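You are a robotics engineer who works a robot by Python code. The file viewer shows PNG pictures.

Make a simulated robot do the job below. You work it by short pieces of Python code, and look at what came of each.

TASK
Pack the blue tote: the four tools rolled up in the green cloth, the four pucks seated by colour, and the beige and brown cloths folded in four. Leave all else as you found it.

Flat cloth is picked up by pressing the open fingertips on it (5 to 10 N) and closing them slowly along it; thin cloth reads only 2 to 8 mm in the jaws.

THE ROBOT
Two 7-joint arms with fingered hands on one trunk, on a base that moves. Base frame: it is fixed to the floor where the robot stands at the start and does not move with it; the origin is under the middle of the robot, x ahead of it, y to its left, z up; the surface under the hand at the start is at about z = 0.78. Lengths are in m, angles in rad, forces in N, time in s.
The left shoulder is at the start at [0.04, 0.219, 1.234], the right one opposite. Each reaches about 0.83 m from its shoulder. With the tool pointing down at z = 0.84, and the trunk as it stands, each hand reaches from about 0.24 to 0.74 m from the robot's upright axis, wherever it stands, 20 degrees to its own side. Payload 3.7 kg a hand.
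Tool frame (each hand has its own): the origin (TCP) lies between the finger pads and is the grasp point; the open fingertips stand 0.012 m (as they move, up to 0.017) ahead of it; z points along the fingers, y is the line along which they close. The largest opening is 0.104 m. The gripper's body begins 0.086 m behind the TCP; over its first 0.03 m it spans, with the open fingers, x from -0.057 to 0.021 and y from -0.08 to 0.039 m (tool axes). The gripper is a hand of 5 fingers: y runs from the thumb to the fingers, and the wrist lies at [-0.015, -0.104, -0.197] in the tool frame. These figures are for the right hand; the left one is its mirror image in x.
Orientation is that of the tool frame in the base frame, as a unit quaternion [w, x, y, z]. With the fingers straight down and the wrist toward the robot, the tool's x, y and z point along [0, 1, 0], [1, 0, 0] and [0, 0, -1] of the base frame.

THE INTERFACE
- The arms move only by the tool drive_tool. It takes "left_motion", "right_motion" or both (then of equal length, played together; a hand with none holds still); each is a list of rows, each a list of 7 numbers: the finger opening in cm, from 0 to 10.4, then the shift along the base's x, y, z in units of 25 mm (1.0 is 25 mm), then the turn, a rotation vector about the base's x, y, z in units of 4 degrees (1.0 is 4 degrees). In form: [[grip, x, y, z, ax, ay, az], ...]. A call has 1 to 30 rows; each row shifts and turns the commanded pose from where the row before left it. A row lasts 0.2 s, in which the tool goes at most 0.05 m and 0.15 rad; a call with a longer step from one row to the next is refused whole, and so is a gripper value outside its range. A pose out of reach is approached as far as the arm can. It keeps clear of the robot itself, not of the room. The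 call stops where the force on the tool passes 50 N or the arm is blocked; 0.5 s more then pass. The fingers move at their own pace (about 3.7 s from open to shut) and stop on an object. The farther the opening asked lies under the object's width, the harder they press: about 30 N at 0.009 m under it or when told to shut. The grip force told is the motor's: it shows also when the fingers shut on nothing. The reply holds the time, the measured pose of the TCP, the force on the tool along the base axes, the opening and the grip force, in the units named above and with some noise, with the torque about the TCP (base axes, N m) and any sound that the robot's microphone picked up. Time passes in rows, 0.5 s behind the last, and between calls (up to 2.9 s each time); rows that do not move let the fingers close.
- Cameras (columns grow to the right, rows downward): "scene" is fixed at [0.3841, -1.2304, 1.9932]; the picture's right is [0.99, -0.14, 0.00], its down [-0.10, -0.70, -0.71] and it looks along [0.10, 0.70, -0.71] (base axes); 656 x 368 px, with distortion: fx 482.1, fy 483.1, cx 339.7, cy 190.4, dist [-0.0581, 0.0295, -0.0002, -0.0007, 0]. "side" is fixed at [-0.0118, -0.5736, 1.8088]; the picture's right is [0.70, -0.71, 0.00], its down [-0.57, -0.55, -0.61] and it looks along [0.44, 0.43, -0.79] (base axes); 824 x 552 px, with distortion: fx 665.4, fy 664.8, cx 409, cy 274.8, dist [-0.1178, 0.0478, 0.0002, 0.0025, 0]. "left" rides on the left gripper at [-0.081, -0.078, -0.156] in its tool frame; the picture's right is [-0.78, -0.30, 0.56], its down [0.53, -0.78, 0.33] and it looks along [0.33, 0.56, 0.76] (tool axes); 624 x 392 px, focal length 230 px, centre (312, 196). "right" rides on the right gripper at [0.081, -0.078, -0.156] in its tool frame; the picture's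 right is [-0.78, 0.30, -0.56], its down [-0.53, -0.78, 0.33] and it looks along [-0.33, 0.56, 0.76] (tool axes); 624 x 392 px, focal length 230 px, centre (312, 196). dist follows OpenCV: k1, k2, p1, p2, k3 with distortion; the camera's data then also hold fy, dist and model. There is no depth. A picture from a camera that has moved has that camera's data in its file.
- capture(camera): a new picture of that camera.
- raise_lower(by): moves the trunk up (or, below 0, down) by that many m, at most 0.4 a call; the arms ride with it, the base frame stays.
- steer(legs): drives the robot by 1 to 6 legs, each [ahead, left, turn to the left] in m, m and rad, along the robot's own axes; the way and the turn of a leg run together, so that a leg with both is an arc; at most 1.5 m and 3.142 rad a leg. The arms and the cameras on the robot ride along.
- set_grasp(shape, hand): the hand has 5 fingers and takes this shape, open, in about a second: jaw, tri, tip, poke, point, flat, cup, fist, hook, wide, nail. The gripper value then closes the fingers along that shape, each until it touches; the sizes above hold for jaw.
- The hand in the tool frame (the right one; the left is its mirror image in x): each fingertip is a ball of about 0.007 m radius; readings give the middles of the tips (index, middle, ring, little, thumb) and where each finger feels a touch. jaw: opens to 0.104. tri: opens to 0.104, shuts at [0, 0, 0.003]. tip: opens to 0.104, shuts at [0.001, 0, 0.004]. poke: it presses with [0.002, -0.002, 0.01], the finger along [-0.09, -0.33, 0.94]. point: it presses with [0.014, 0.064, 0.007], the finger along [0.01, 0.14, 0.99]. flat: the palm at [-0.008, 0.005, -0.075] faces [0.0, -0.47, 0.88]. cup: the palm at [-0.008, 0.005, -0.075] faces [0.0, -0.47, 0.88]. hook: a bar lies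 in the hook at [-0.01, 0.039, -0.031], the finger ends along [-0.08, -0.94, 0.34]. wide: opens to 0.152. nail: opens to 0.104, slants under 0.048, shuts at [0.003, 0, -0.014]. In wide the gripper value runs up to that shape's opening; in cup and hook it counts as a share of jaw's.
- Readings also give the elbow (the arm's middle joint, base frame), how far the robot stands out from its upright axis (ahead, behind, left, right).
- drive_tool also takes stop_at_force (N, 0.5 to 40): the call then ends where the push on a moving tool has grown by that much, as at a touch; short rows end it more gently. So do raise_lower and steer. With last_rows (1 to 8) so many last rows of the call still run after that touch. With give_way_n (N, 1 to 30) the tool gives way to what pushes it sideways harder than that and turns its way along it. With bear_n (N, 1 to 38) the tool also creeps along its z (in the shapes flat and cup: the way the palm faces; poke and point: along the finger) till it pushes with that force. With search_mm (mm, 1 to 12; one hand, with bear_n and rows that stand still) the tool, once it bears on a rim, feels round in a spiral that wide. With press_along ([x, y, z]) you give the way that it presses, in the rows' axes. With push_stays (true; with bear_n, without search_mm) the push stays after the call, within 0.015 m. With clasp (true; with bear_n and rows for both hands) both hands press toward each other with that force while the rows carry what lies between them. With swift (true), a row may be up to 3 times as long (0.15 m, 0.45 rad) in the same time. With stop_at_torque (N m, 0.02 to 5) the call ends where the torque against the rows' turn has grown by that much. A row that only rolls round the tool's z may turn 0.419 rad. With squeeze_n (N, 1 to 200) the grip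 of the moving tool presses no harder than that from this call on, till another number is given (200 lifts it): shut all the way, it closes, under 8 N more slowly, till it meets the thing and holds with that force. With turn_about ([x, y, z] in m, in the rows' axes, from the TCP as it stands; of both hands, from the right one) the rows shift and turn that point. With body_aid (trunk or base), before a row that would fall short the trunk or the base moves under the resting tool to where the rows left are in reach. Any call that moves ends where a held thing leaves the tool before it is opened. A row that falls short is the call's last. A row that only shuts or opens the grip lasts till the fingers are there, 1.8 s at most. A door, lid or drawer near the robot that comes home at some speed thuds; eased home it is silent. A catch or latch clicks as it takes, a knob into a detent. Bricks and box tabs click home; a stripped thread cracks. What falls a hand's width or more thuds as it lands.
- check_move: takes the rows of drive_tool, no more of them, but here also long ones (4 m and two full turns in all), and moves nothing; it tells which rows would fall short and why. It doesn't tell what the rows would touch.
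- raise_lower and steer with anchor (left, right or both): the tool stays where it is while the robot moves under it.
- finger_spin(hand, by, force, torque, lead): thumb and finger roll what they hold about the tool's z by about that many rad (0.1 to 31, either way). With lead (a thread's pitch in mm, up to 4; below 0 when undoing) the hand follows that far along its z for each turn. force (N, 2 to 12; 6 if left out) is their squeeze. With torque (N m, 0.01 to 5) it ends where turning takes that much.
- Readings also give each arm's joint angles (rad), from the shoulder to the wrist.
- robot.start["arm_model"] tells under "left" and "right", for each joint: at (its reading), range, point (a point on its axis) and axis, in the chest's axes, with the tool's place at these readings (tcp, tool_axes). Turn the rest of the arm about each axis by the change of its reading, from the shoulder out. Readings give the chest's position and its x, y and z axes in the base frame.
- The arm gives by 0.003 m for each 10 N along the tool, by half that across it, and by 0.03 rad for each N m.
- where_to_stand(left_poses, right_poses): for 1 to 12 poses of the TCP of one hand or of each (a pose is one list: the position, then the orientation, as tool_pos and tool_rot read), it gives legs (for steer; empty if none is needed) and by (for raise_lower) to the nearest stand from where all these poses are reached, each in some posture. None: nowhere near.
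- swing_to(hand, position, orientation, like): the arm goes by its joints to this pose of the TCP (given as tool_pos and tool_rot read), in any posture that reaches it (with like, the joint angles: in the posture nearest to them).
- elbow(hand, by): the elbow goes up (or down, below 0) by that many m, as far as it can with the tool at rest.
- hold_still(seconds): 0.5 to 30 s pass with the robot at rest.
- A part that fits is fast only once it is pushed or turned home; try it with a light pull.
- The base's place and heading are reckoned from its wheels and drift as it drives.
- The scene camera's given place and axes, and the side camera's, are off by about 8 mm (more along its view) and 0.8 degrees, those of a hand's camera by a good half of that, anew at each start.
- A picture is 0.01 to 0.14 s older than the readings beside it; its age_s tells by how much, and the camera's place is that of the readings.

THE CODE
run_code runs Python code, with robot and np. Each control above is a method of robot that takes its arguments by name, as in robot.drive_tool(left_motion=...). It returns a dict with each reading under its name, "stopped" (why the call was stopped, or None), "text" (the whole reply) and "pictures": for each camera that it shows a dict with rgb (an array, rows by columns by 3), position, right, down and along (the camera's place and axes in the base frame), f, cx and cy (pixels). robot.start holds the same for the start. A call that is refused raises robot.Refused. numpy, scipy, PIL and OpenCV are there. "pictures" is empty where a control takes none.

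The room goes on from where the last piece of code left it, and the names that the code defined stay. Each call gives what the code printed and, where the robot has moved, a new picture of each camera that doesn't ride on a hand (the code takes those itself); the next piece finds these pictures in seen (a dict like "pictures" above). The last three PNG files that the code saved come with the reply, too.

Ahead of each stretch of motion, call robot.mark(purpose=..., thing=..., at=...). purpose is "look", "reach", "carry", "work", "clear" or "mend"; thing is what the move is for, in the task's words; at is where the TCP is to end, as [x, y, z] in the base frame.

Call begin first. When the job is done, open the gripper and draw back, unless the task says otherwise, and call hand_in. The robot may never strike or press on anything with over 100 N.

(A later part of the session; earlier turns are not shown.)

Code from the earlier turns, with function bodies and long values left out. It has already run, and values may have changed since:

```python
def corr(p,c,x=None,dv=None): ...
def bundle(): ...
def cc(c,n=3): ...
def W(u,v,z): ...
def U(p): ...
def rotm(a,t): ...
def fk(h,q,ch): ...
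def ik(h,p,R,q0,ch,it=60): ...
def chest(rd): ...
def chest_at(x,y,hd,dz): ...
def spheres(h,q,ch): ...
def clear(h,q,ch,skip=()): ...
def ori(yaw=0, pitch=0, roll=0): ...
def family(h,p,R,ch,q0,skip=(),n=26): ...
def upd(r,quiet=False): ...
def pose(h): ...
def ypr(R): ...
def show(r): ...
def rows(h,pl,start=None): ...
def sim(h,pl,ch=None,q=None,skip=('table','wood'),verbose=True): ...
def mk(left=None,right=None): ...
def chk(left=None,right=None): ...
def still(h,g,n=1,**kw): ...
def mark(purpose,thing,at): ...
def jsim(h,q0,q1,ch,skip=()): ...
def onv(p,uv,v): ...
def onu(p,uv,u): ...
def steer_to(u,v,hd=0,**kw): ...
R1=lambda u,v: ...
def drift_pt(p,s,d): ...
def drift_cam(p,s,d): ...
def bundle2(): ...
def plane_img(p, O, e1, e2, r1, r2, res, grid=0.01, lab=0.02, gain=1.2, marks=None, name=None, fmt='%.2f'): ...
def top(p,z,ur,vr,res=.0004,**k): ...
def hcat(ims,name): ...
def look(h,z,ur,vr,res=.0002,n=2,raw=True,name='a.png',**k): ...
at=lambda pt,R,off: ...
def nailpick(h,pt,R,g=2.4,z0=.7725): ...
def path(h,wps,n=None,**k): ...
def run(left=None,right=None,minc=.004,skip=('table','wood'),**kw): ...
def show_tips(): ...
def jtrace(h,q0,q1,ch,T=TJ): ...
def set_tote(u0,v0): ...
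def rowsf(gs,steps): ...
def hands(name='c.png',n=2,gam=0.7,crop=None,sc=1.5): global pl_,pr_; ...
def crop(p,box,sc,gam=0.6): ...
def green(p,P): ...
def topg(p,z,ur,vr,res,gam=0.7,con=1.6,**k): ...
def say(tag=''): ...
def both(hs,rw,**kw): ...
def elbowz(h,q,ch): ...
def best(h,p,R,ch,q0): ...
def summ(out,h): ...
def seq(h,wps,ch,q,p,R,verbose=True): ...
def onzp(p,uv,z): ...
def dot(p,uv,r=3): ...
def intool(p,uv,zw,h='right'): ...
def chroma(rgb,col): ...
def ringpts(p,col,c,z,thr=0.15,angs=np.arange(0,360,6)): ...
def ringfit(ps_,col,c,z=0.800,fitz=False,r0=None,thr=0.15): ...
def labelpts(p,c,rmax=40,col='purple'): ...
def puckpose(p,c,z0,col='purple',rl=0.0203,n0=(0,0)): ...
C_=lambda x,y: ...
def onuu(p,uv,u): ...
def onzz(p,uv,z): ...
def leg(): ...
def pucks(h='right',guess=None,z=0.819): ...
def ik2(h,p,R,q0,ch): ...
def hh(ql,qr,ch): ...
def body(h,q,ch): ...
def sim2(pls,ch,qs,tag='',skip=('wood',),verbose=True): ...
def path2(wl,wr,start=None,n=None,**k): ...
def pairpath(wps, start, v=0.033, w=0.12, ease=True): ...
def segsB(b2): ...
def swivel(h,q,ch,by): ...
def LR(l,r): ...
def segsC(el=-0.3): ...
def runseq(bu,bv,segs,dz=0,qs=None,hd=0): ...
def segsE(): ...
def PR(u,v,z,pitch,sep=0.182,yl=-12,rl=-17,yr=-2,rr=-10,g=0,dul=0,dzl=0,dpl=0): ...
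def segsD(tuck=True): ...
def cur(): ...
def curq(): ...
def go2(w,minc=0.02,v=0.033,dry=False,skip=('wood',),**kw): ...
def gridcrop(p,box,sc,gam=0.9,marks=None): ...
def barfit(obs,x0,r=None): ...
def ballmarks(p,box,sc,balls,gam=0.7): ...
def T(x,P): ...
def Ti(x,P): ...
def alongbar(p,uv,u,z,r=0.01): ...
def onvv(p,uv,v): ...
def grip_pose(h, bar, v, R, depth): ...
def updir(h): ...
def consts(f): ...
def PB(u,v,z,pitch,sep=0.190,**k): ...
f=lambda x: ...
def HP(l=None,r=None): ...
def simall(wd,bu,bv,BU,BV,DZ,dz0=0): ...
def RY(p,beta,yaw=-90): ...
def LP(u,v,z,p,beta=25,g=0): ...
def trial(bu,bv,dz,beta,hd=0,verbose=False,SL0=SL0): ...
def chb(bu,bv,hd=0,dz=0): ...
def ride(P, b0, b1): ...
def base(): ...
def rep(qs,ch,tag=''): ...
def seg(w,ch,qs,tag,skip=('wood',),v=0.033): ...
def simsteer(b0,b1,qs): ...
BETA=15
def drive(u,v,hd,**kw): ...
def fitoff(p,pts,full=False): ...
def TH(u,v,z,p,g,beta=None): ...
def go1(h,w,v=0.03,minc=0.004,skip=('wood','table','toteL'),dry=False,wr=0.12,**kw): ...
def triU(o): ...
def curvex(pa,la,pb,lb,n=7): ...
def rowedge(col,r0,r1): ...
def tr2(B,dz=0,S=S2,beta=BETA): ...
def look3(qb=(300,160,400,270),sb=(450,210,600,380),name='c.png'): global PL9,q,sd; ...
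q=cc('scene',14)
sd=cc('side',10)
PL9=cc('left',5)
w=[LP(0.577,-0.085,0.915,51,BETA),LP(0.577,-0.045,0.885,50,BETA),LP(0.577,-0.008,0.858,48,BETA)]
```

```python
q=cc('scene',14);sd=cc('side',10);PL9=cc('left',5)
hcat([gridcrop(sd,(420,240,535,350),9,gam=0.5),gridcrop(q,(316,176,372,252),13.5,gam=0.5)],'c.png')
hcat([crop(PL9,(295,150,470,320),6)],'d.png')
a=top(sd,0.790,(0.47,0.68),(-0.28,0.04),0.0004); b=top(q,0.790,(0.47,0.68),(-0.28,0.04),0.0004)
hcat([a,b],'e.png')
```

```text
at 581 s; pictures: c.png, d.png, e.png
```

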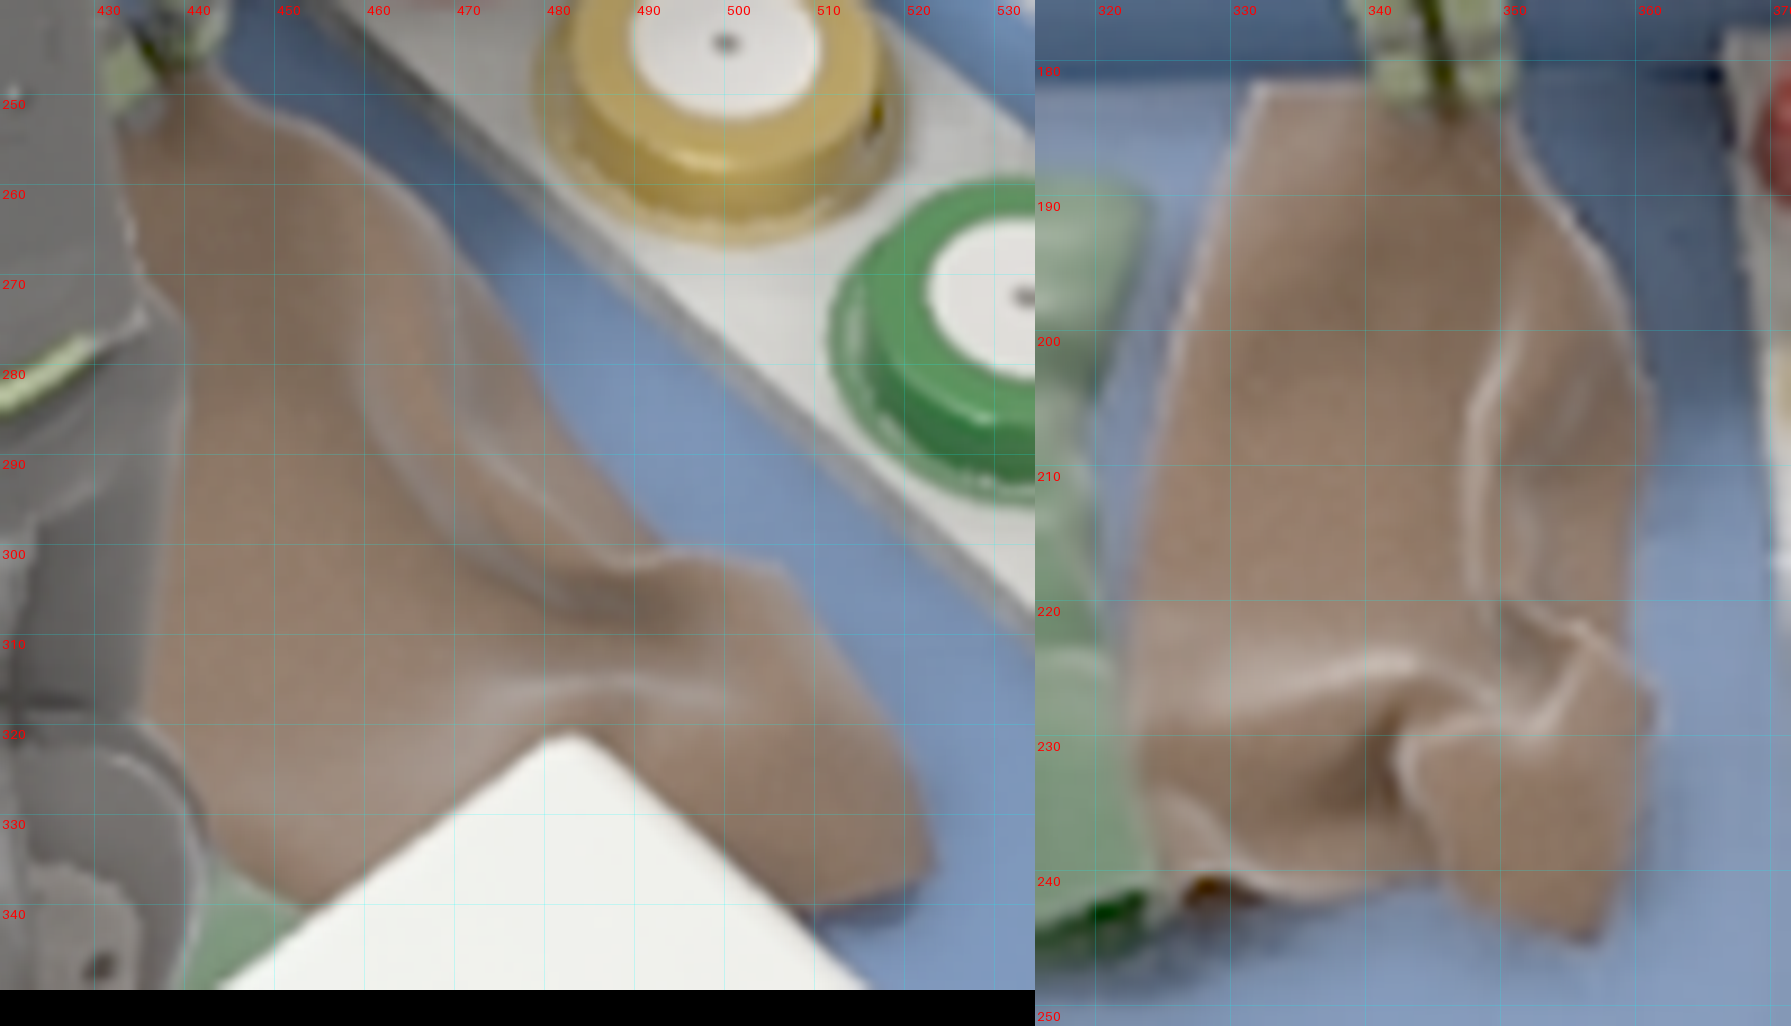

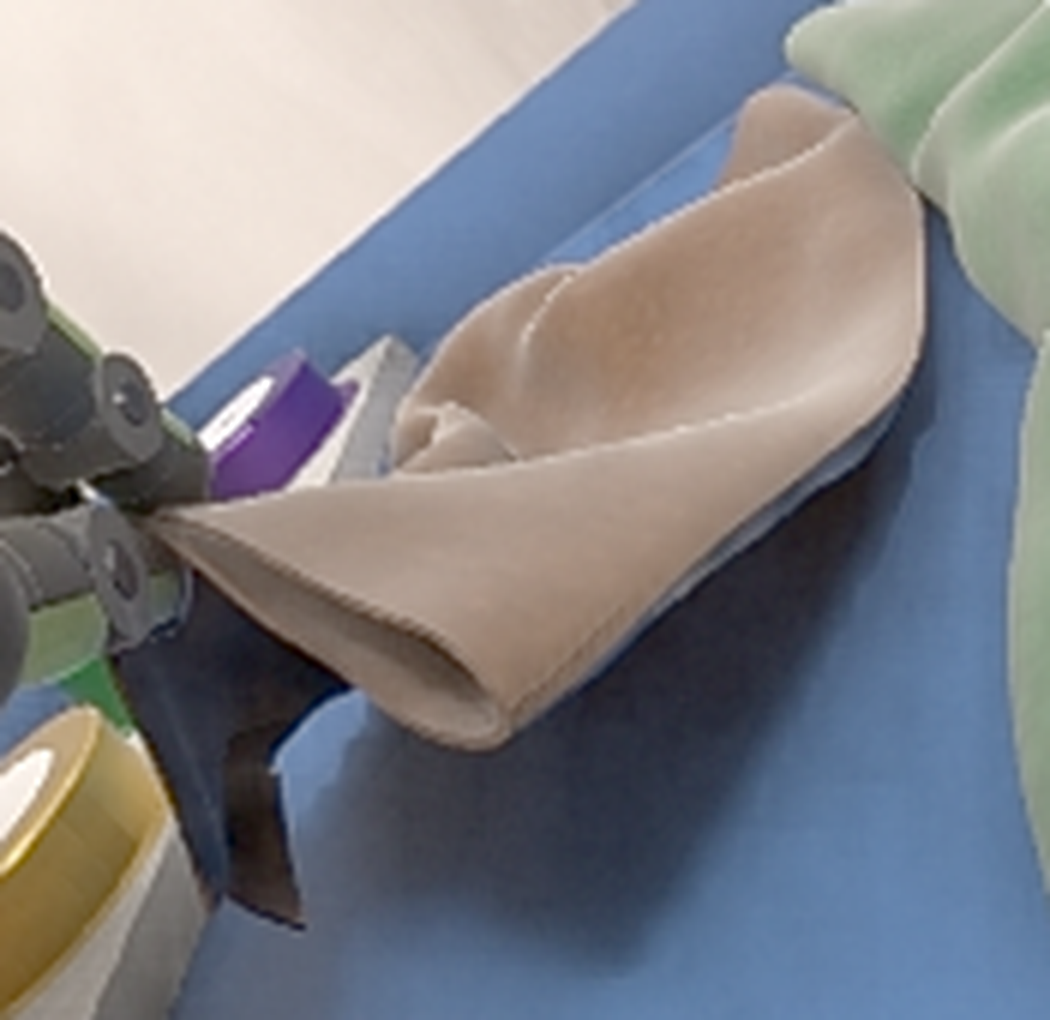

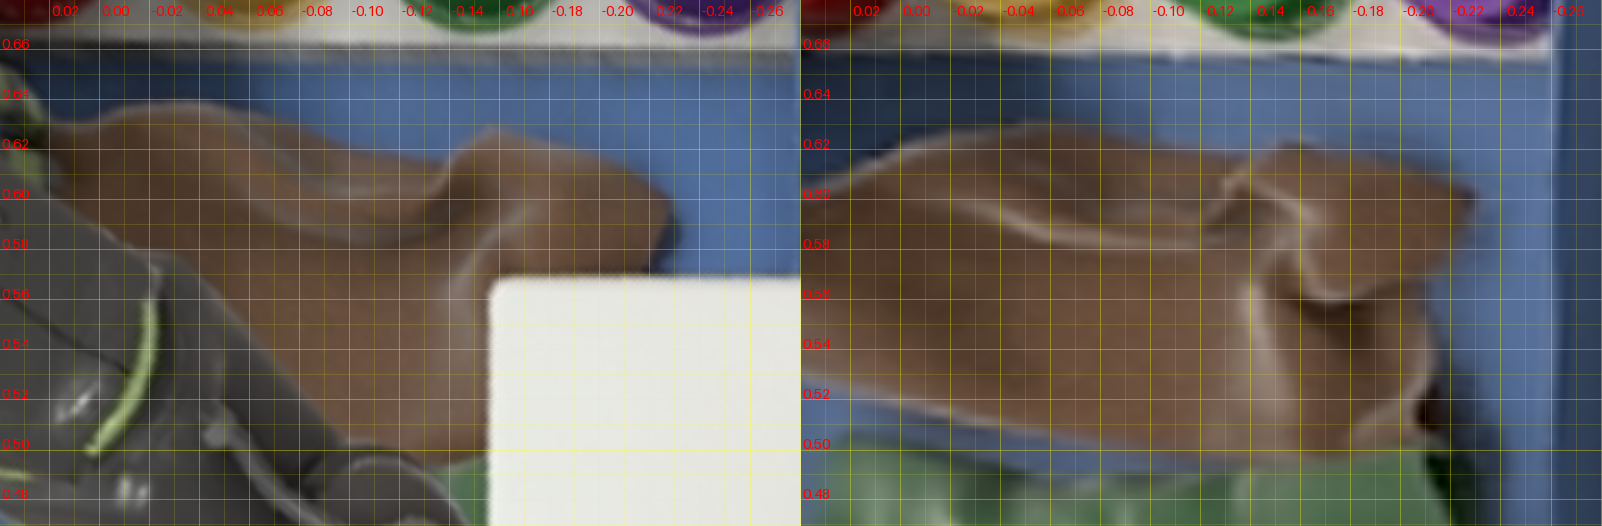

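```python
w=[LP(0.582,0.010,0.856,48,BETA),LP(0.586,0.028,0.855,48,BETA)]
go1('left',w,v=0.005,skip=('wood',),minc=0.008)
q=cc('scene',12);sd=cc('side',8);PL9=cc('left',4)
hcat([gridcrop(sd,(420,240,535,350),6,gam=0.5),gridcrop(q,(316,170,372,252),9.5,gam=0.5),crop(PL9,(295,150,470,320),4)],'c.png')
```

```text
sim 10 hh (0.259, 'knuckle', 'upper', 0)
     l (0.039, 'toteL', 'hand', 0) err 0.000 body 0.150 lim 0.80 elb [0.35 0.43 1.02] [ 0.72  0.47 -1.23  1.19 -0.27  0.6   0.87]
     r (0.053, 'switch', 'upper', 0) err 0.000 body 0.142 lim 0.18 elb [ 0.33 -0.2   1.04] [ 0.84  0.22 -0.13  2.26 -0.21 -1.83  0.08]
t 583.1 stopped: None | base [0.0908, 0.1055, -0.177] chest z 1.2328
  left uvz [0.5857 0.0279 0.8557] ypr [-90.1  48.3  15.1] F [0.2, -0.3, -0.6] w 0.0 gf 13.0 elb [0.35 0.43 1.02] q [ 0.71  0.47 -1.23  1.21 -0.26  0.6   0.87] (0.053, 'toteL', 'hand')
  right uvz [ 0.5684 -0.2188  1.2339] ypr [-15.8  38.2 -12.5] F [0.3, 0.1, -0.3] w 0.0366 gf 0.1 elb [ 0.34 -0.2   1.04] q [ 0.84  0.22 -0.14  2.27 -0.21 -1.84  0.08] (0.055, 'switch', 'upper')
   {"left joints allow a turn about the tool's z of": [4.014, -1.92], 'stops so far': '1, the hardest at 52 N'}
at 583 s; pictures: scene, side, c.png
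```

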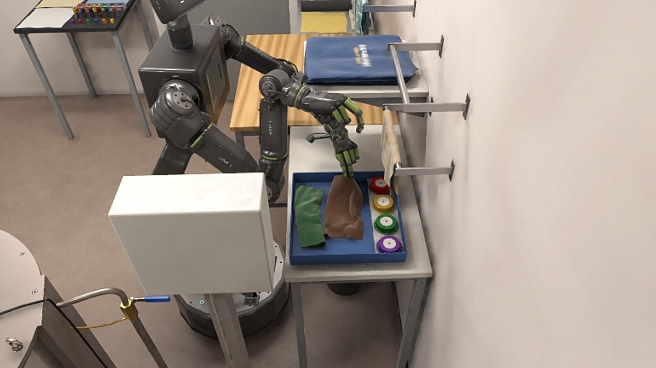

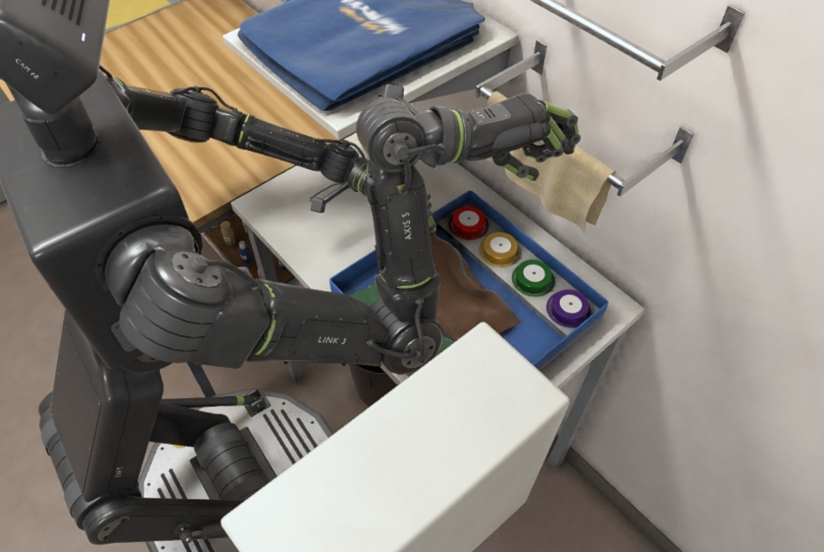

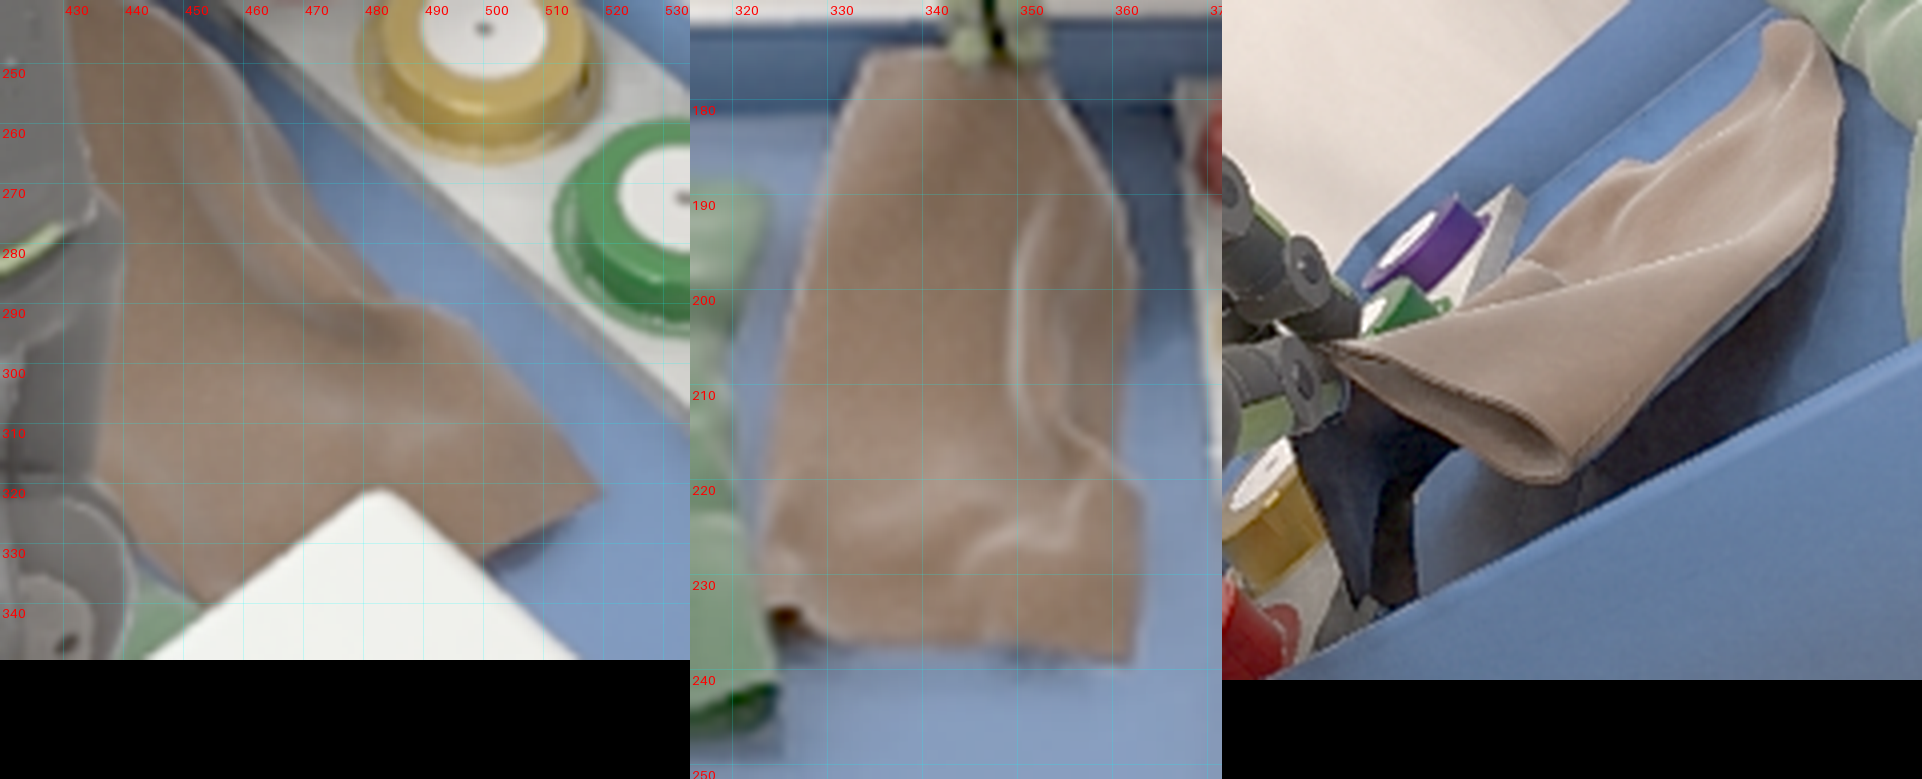

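```python
PL9=cc('left',12)
hcat([crop(PL9,(305,200,425,315),8.5,gam=0.35),crop(PL9,(355,145,465,245),8.5,gam=0.8)],'c.png')
q=cc('scene',25);sd=cc('side',20)
a=top(sd,0.790,(0.47,0.68),(-0.26,0.06),0.00035,grid=1,gain=2.0); b=top(q,0.790,(0.47,0.68),(-0.26,0.06),0.00035,grid=1,gain=2.0)
hcat([a,b],'e.png')
```

```text
at 583 s; pictures: c.png, e.png
```

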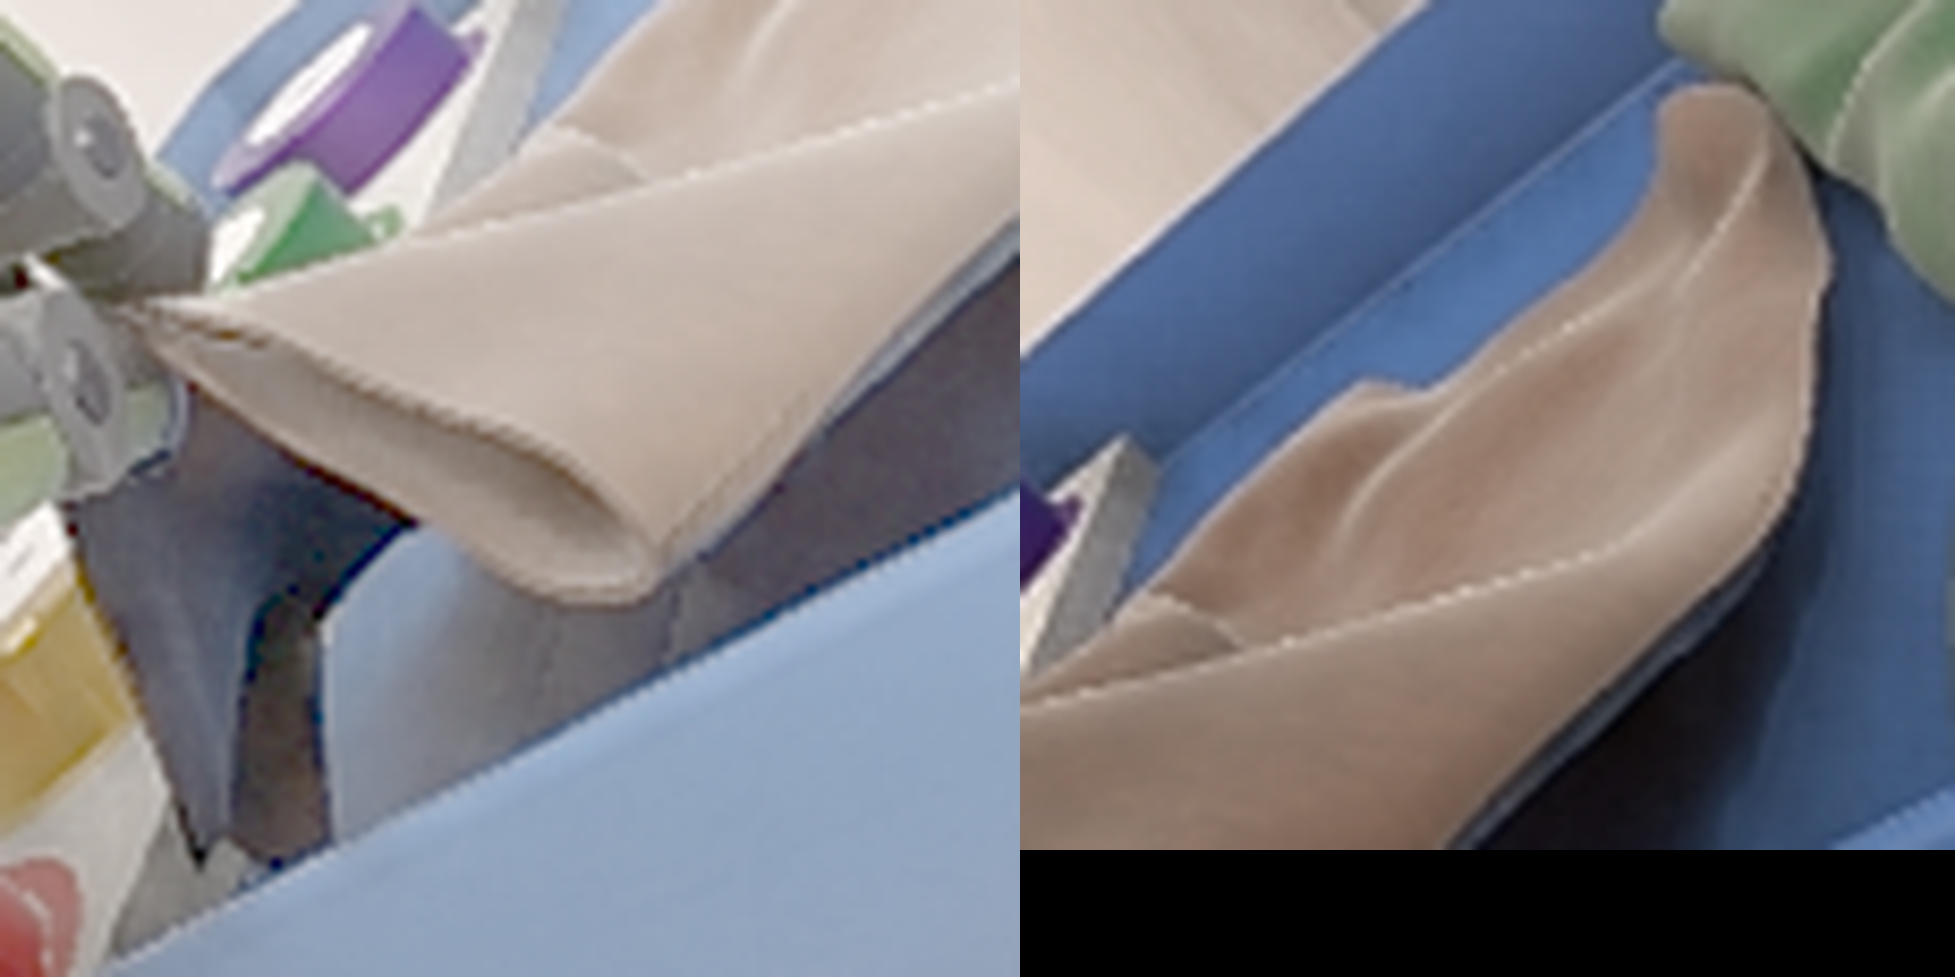

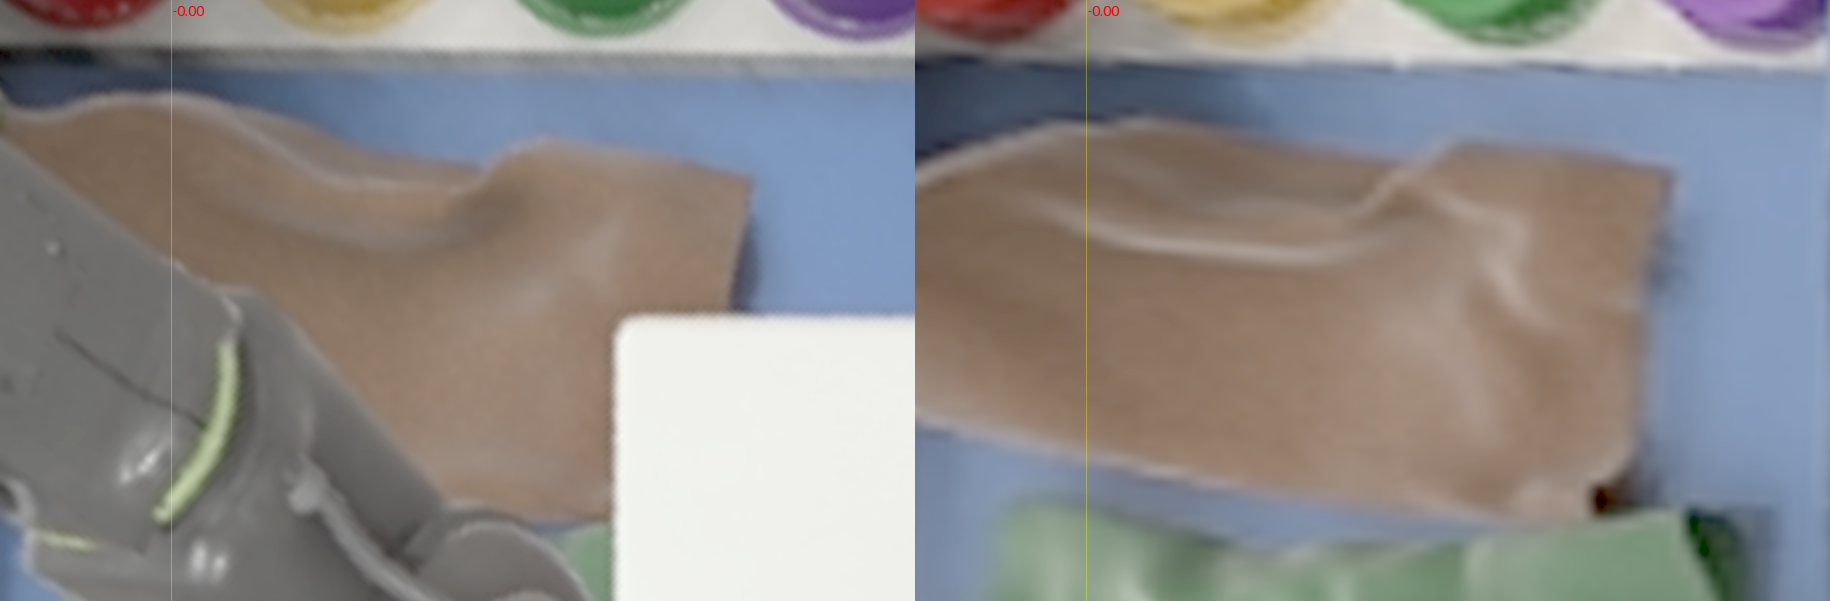

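```python
w=[LP(0.585,0.005,0.885,49,BETA),LP(0.582,-0.03,0.915,50,BETA),LP(0.578,-0.062,0.932,50,BETA)]
mark('work','brown cloth',w[-1][0])
go1('left',w,v=0.009,skip=('wood',),minc=0.008)
q=cc('scene',12);sd=cc('side',8);PL9=cc('left',6)
hcat([gridcrop(sd,(420,220,535,350),5,gam=0.5),gridcrop(q,(316,165,372,252),8,gam=0.5),crop(PL9,(295,190,520,392),4,gam=0.45)],'c.png')
```

```text
sim 17 hh (0.201, 'knuckle', 'elbow', 16)
     l (0.052, 'toteL', 'hand', 0) err 0.000 body 0.155 lim 0.76 elb [0.38 0.39 1.04] [ 0.85  0.36 -1.3   1.34 -0.28  0.34  1.  ]
     r (0.053, 'switch', 'upper', 0) err 0.000 body 0.142 lim 0.18 elb [ 0.33 -0.2   1.04] [ 0.84  0.22 -0.13  2.26 -0.21 -1.83  0.08]
t 587.0 stopped: None | base [0.0908, 0.1055, -0.177] chest z 1.2328
  left uvz [ 0.5782 -0.0624  0.9318] ypr [-89.6  49.8  14.7] F [-0.1, 0.2, -0.4] w 0.0 gf 12.7 elb [0.38 0.4  1.04] q [ 0.86  0.37 -1.31  1.36 -0.27  0.33  1.  ] (0.061, 'shelf', 'upper')
  right uvz [ 0.5684 -0.2193  1.2338] ypr [-15.7  38.1 -12.3] F [0.4, -0.1, -0.4] w 0.0366 gf 0.0 elb [ 0.34 -0.2   1.04] q [ 0.84  0.22 -0.14  2.27 -0.21 -1.84  0.08] (0.054, 'switch', 'upper')
   {"left joints allow a turn about the tool's z of": [4.538, -1.571], 'stops so far': '1, the hardest at 52 N'}
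at 587 s; pictures: scene, side, c.png
```

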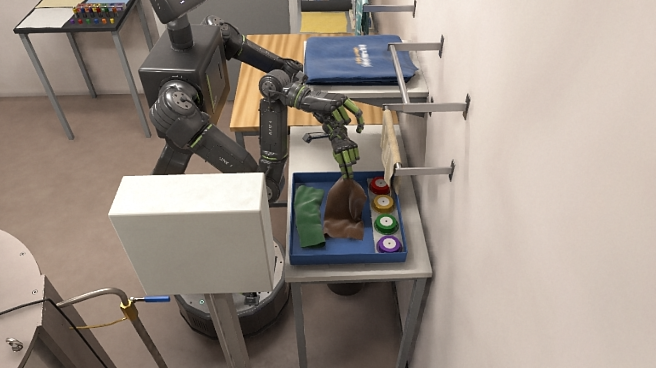

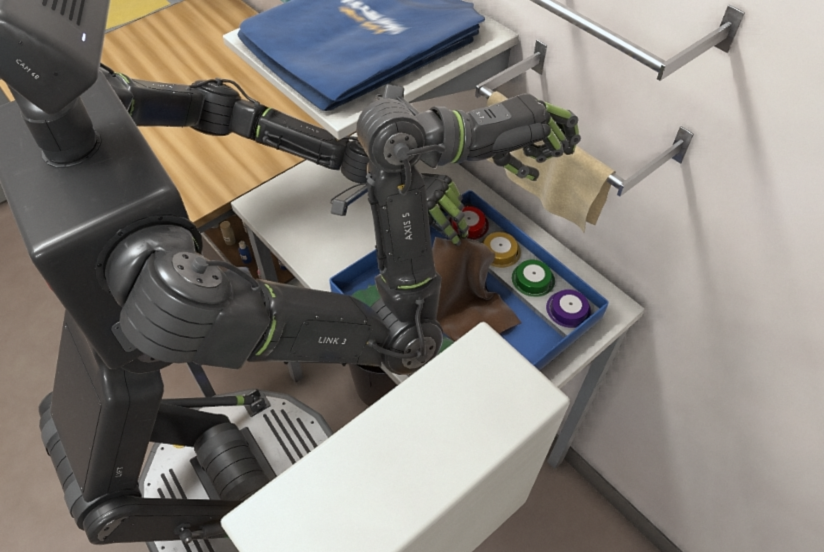

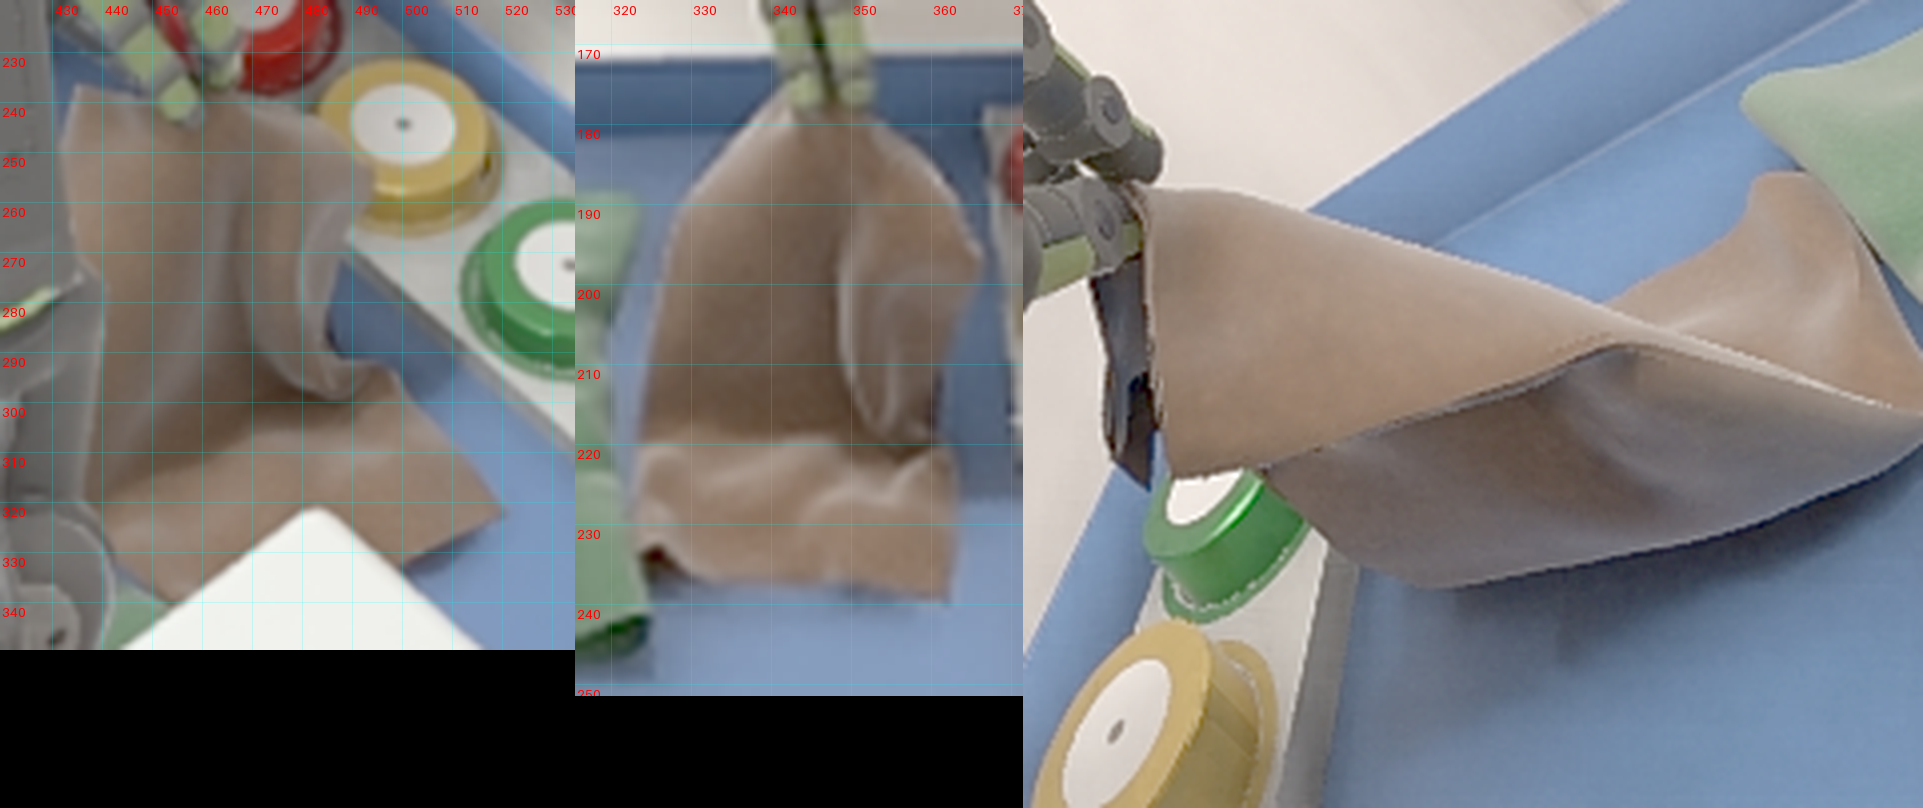

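```python
for uv in [(396.7,336.5),(380,330),(430,331),(470,322),(520,300)]:
    print(uv,[onzp(PL9,uv,z).round(3) for z in (0.782,0.80)])
PL9=cc('left',10)
hcat([gridcrop(PL9,(300,215,560,392),7.4,gam=0.55)],'c.png')
q=cc('scene',20);sd=cc('side',16)
hcat([crop(sd,(425,230,530,345),9,gam=0.8),crop(q,(318,172,372,245),14,gam=0.8)],'d.png')
```

```text
(396.7, 336.5) [array([ 0.627, -0.106,  0.782]), array([ 0.61 , -0.087,  0.8  ])]
(380, 330) [array([ 0.654, -0.124,  0.782]), array([ 0.634, -0.102,  0.8  ])]
(430, 331) [array([ 0.587, -0.1  ,  0.782]), array([ 0.574, -0.081,  0.8  ])]
(470, 322) [array([ 0.548, -0.095,  0.782]), array([ 0.539, -0.077,  0.8  ])]
(520, 300) [array([ 0.506, -0.1  ,  0.782]), array([ 0.501, -0.081,  0.8  ])]
at 587 s; pictures: c.png, d.png
```

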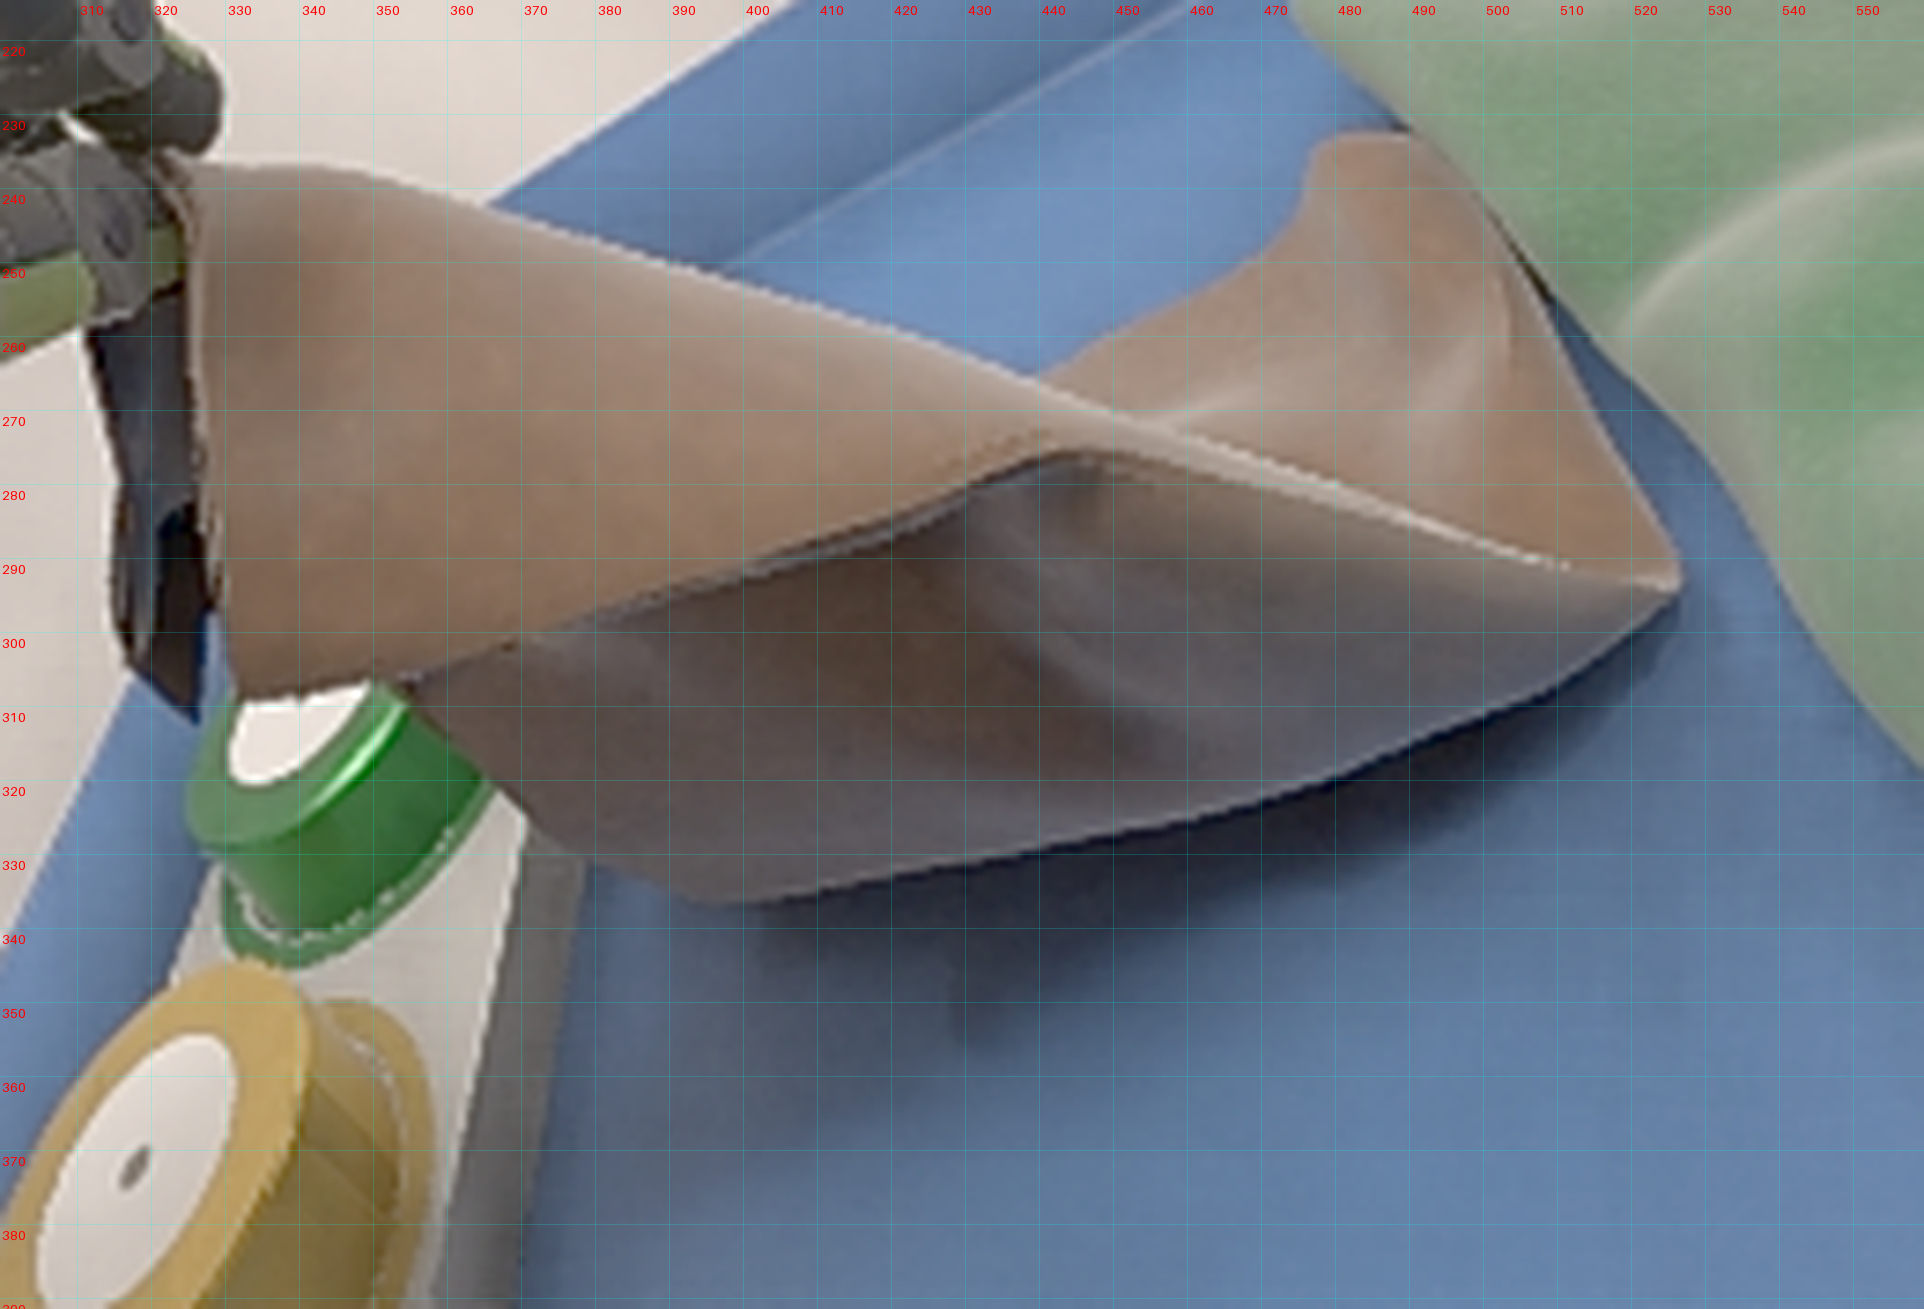

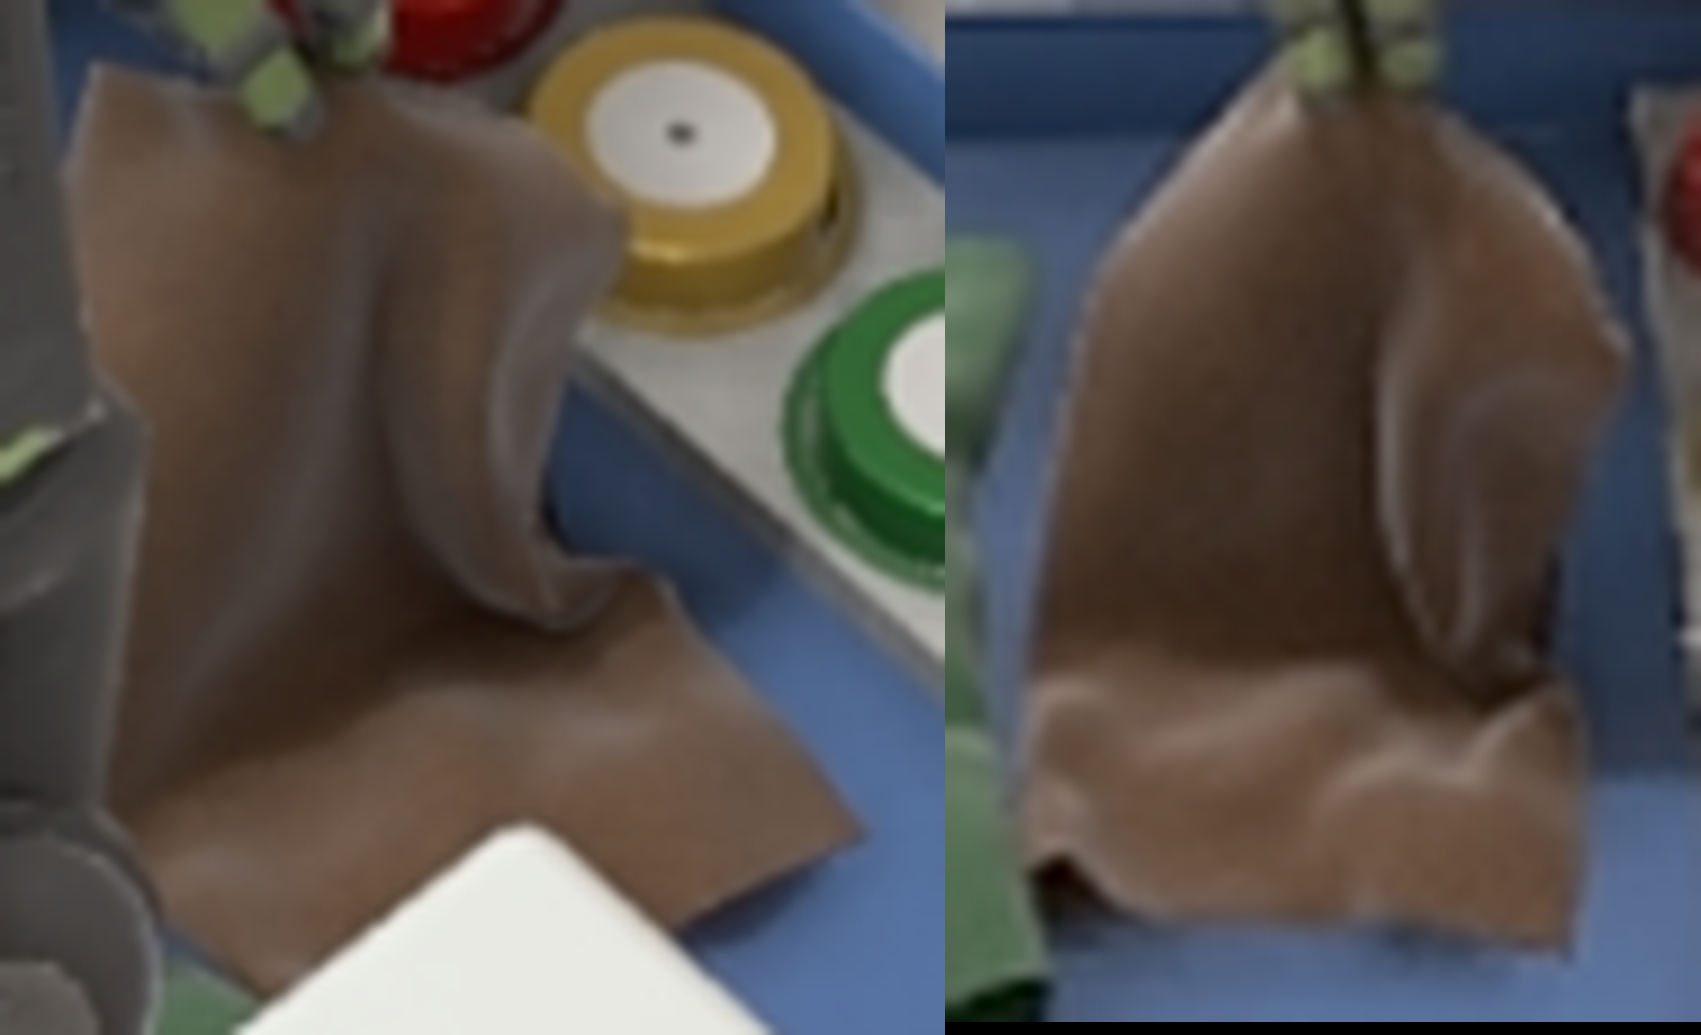

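```python
w=[LP(0.577,-0.09,0.955,48,BETA),LP(0.575,-0.118,0.974,46,BETA)]
mark('mend','brown cloth',w[-1][0])
go1('left',w,v=0.008,skip=('wood',),minc=0.008)
q=cc('scene',12);sd=cc('side',8);PL9=cc('left',6)
hcat([gridcrop(sd,(430,220,545,350),5,gam=0.5),gridcrop(q,(316,165,372,252),8,gam=0.5),crop(PL9,(305,210,560,392),3.6,gam=0.45)],'c.png')
```

```text
sim 11 hh (0.153, 'knuckle', 'elbow', 10)
     l (0.004, 'shelf', 'upper', 10) err 0.000 body 0.157 lim 0.66 elb [0.42 0.36 1.08] [ 1.06  0.26 -1.48  1.36 -0.25  0.15  1.15]
     r (0.052, 'switch', 'upper', 0) err 0.000 body 0.142 lim 0.18 elb [ 0.33 -0.2   1.04] [ 0.84  0.22 -0.13  2.26 -0.21 -1.83  0.08]
Traceback (most recent call last):
  File "code272", line 3, in <module>
    go1('left',w,v=0.008,skip=('wood',),minc=0.008)
    ~~~^^^^^^^^^^^^^^^^^^^^^^^^^^^^^^^^^^^^^^^^^^^^
  File "code246", line 12, in go1
    return run(**{h:pls[h]},minc=minc,skip=skip,**kw)
  File "code46", line 9, in run
    if c[0]<minc or e>.004: raise RuntimeError(('model refuses',h,i,c,e,q.round(2)))
                            ^^^^^^^^^^^^^^^^^^^^^^^^^^^^^^^^^^^^^^^^^^^^^^^^^^^^^^^^
RuntimeError: ('model refuses', 'left', 9, (0.005, 'shelf', 'upper'), np.float64(5.3619446596792075e-05), array([ 1.06,  0.26, -1.47,  1.37, -0.25,  0.15,  1.14]))
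at 587 s; pictures: none, as the robot has not moved
```

```python
upd(robot.elbow(hand='left',by=-0.07))
go1('left',w,v=0.008,skip=('wood',),minc=0.015)
q=cc('scene',12);sd=cc('side',8);PL9=cc('left',6)
hcat([gridcrop(sd,(430,220,545,350),5,gam=0.5),gridcrop(q,(316,165,372,252),8,gam=0.5),crop(PL9,(305,210,560,392),3.6,gam=0.45)],'c.png')
```

```text
t 588.7 stopped: None | base [0.0908, 0.1055, -0.177] chest z 1.2326
  left uvz [ 0.5778 -0.0628  0.9322] ypr [-90.2  50.   14.8] F [0.2, -0.5, -0.2] w 0.0 gf 13.4 elb [0.32 0.35 0.97] q [ 0.53  0.17 -0.73  1.35 -1.29  0.63  1.61] (0.063, 'beige', 'knuckle')
  right uvz [ 0.5682 -0.2198  1.2339] ypr [-15.7  38.1 -12.3] F [0.2, -0.2, -0.5] w 0.0366 gf 0.1 elb [ 0.34 -0.2   1.04] q [ 0.84  0.22 -0.14  2.27 -0.21 -1.84  0.08] (0.054, 'switch', 'upper')
   {'stops so far': '1, the hardest at 52 N'}
sim 11 hh (0.154, 'knuckle', 'elbow', 10)
     l (0.05, 'shelf', 'wrist', 10) err 0.000 body 0.078 lim 0.52 elb [0.36 0.33 1.  ] [ 0.71  0.12 -0.91  1.36 -1.53  0.49  1.98]
     r (0.052, 'switch', 'upper', 0) err 0.000 body 0.142 lim 0.18 elb [ 0.33 -0.2   1.04] [ 0.84  0.22 -0.13  2.26 -0.21 -1.83  0.08]
t 592.2 stopped: None | base [0.0908, 0.1055, -0.177] chest z 1.2328
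  left uvz [ 0.5756 -0.1165  0.9733] ypr [-89.6  46.1  15. ] F [0.1, -0.1, -0.2] w 0.0 gf 12.8 elb [0.36 0.33 1.  ] q [ 0.7   0.13 -0.9   1.39 -1.55  0.48  2.  ] (0.05, 'shelf', 'wrist')
  right uvz [ 0.5685 -0.2198  1.2337] ypr [-15.7  38.1 -12.3] F [0.4, -0.1, -0.5] w 0.0366 gf 0.1 elb [ 0.33 -0.2   1.04] q [ 0.84  0.22 -0.14  2.27 -0.21 -1.84  0.08] (0.054, 'switch', 'upper')
   {"left joints allow a turn about the tool's z of": [4.712, -0.175], 'stops so far': '1, the hardest at 52 N'}
at 592 s; pictures: scene, side, c.png
```

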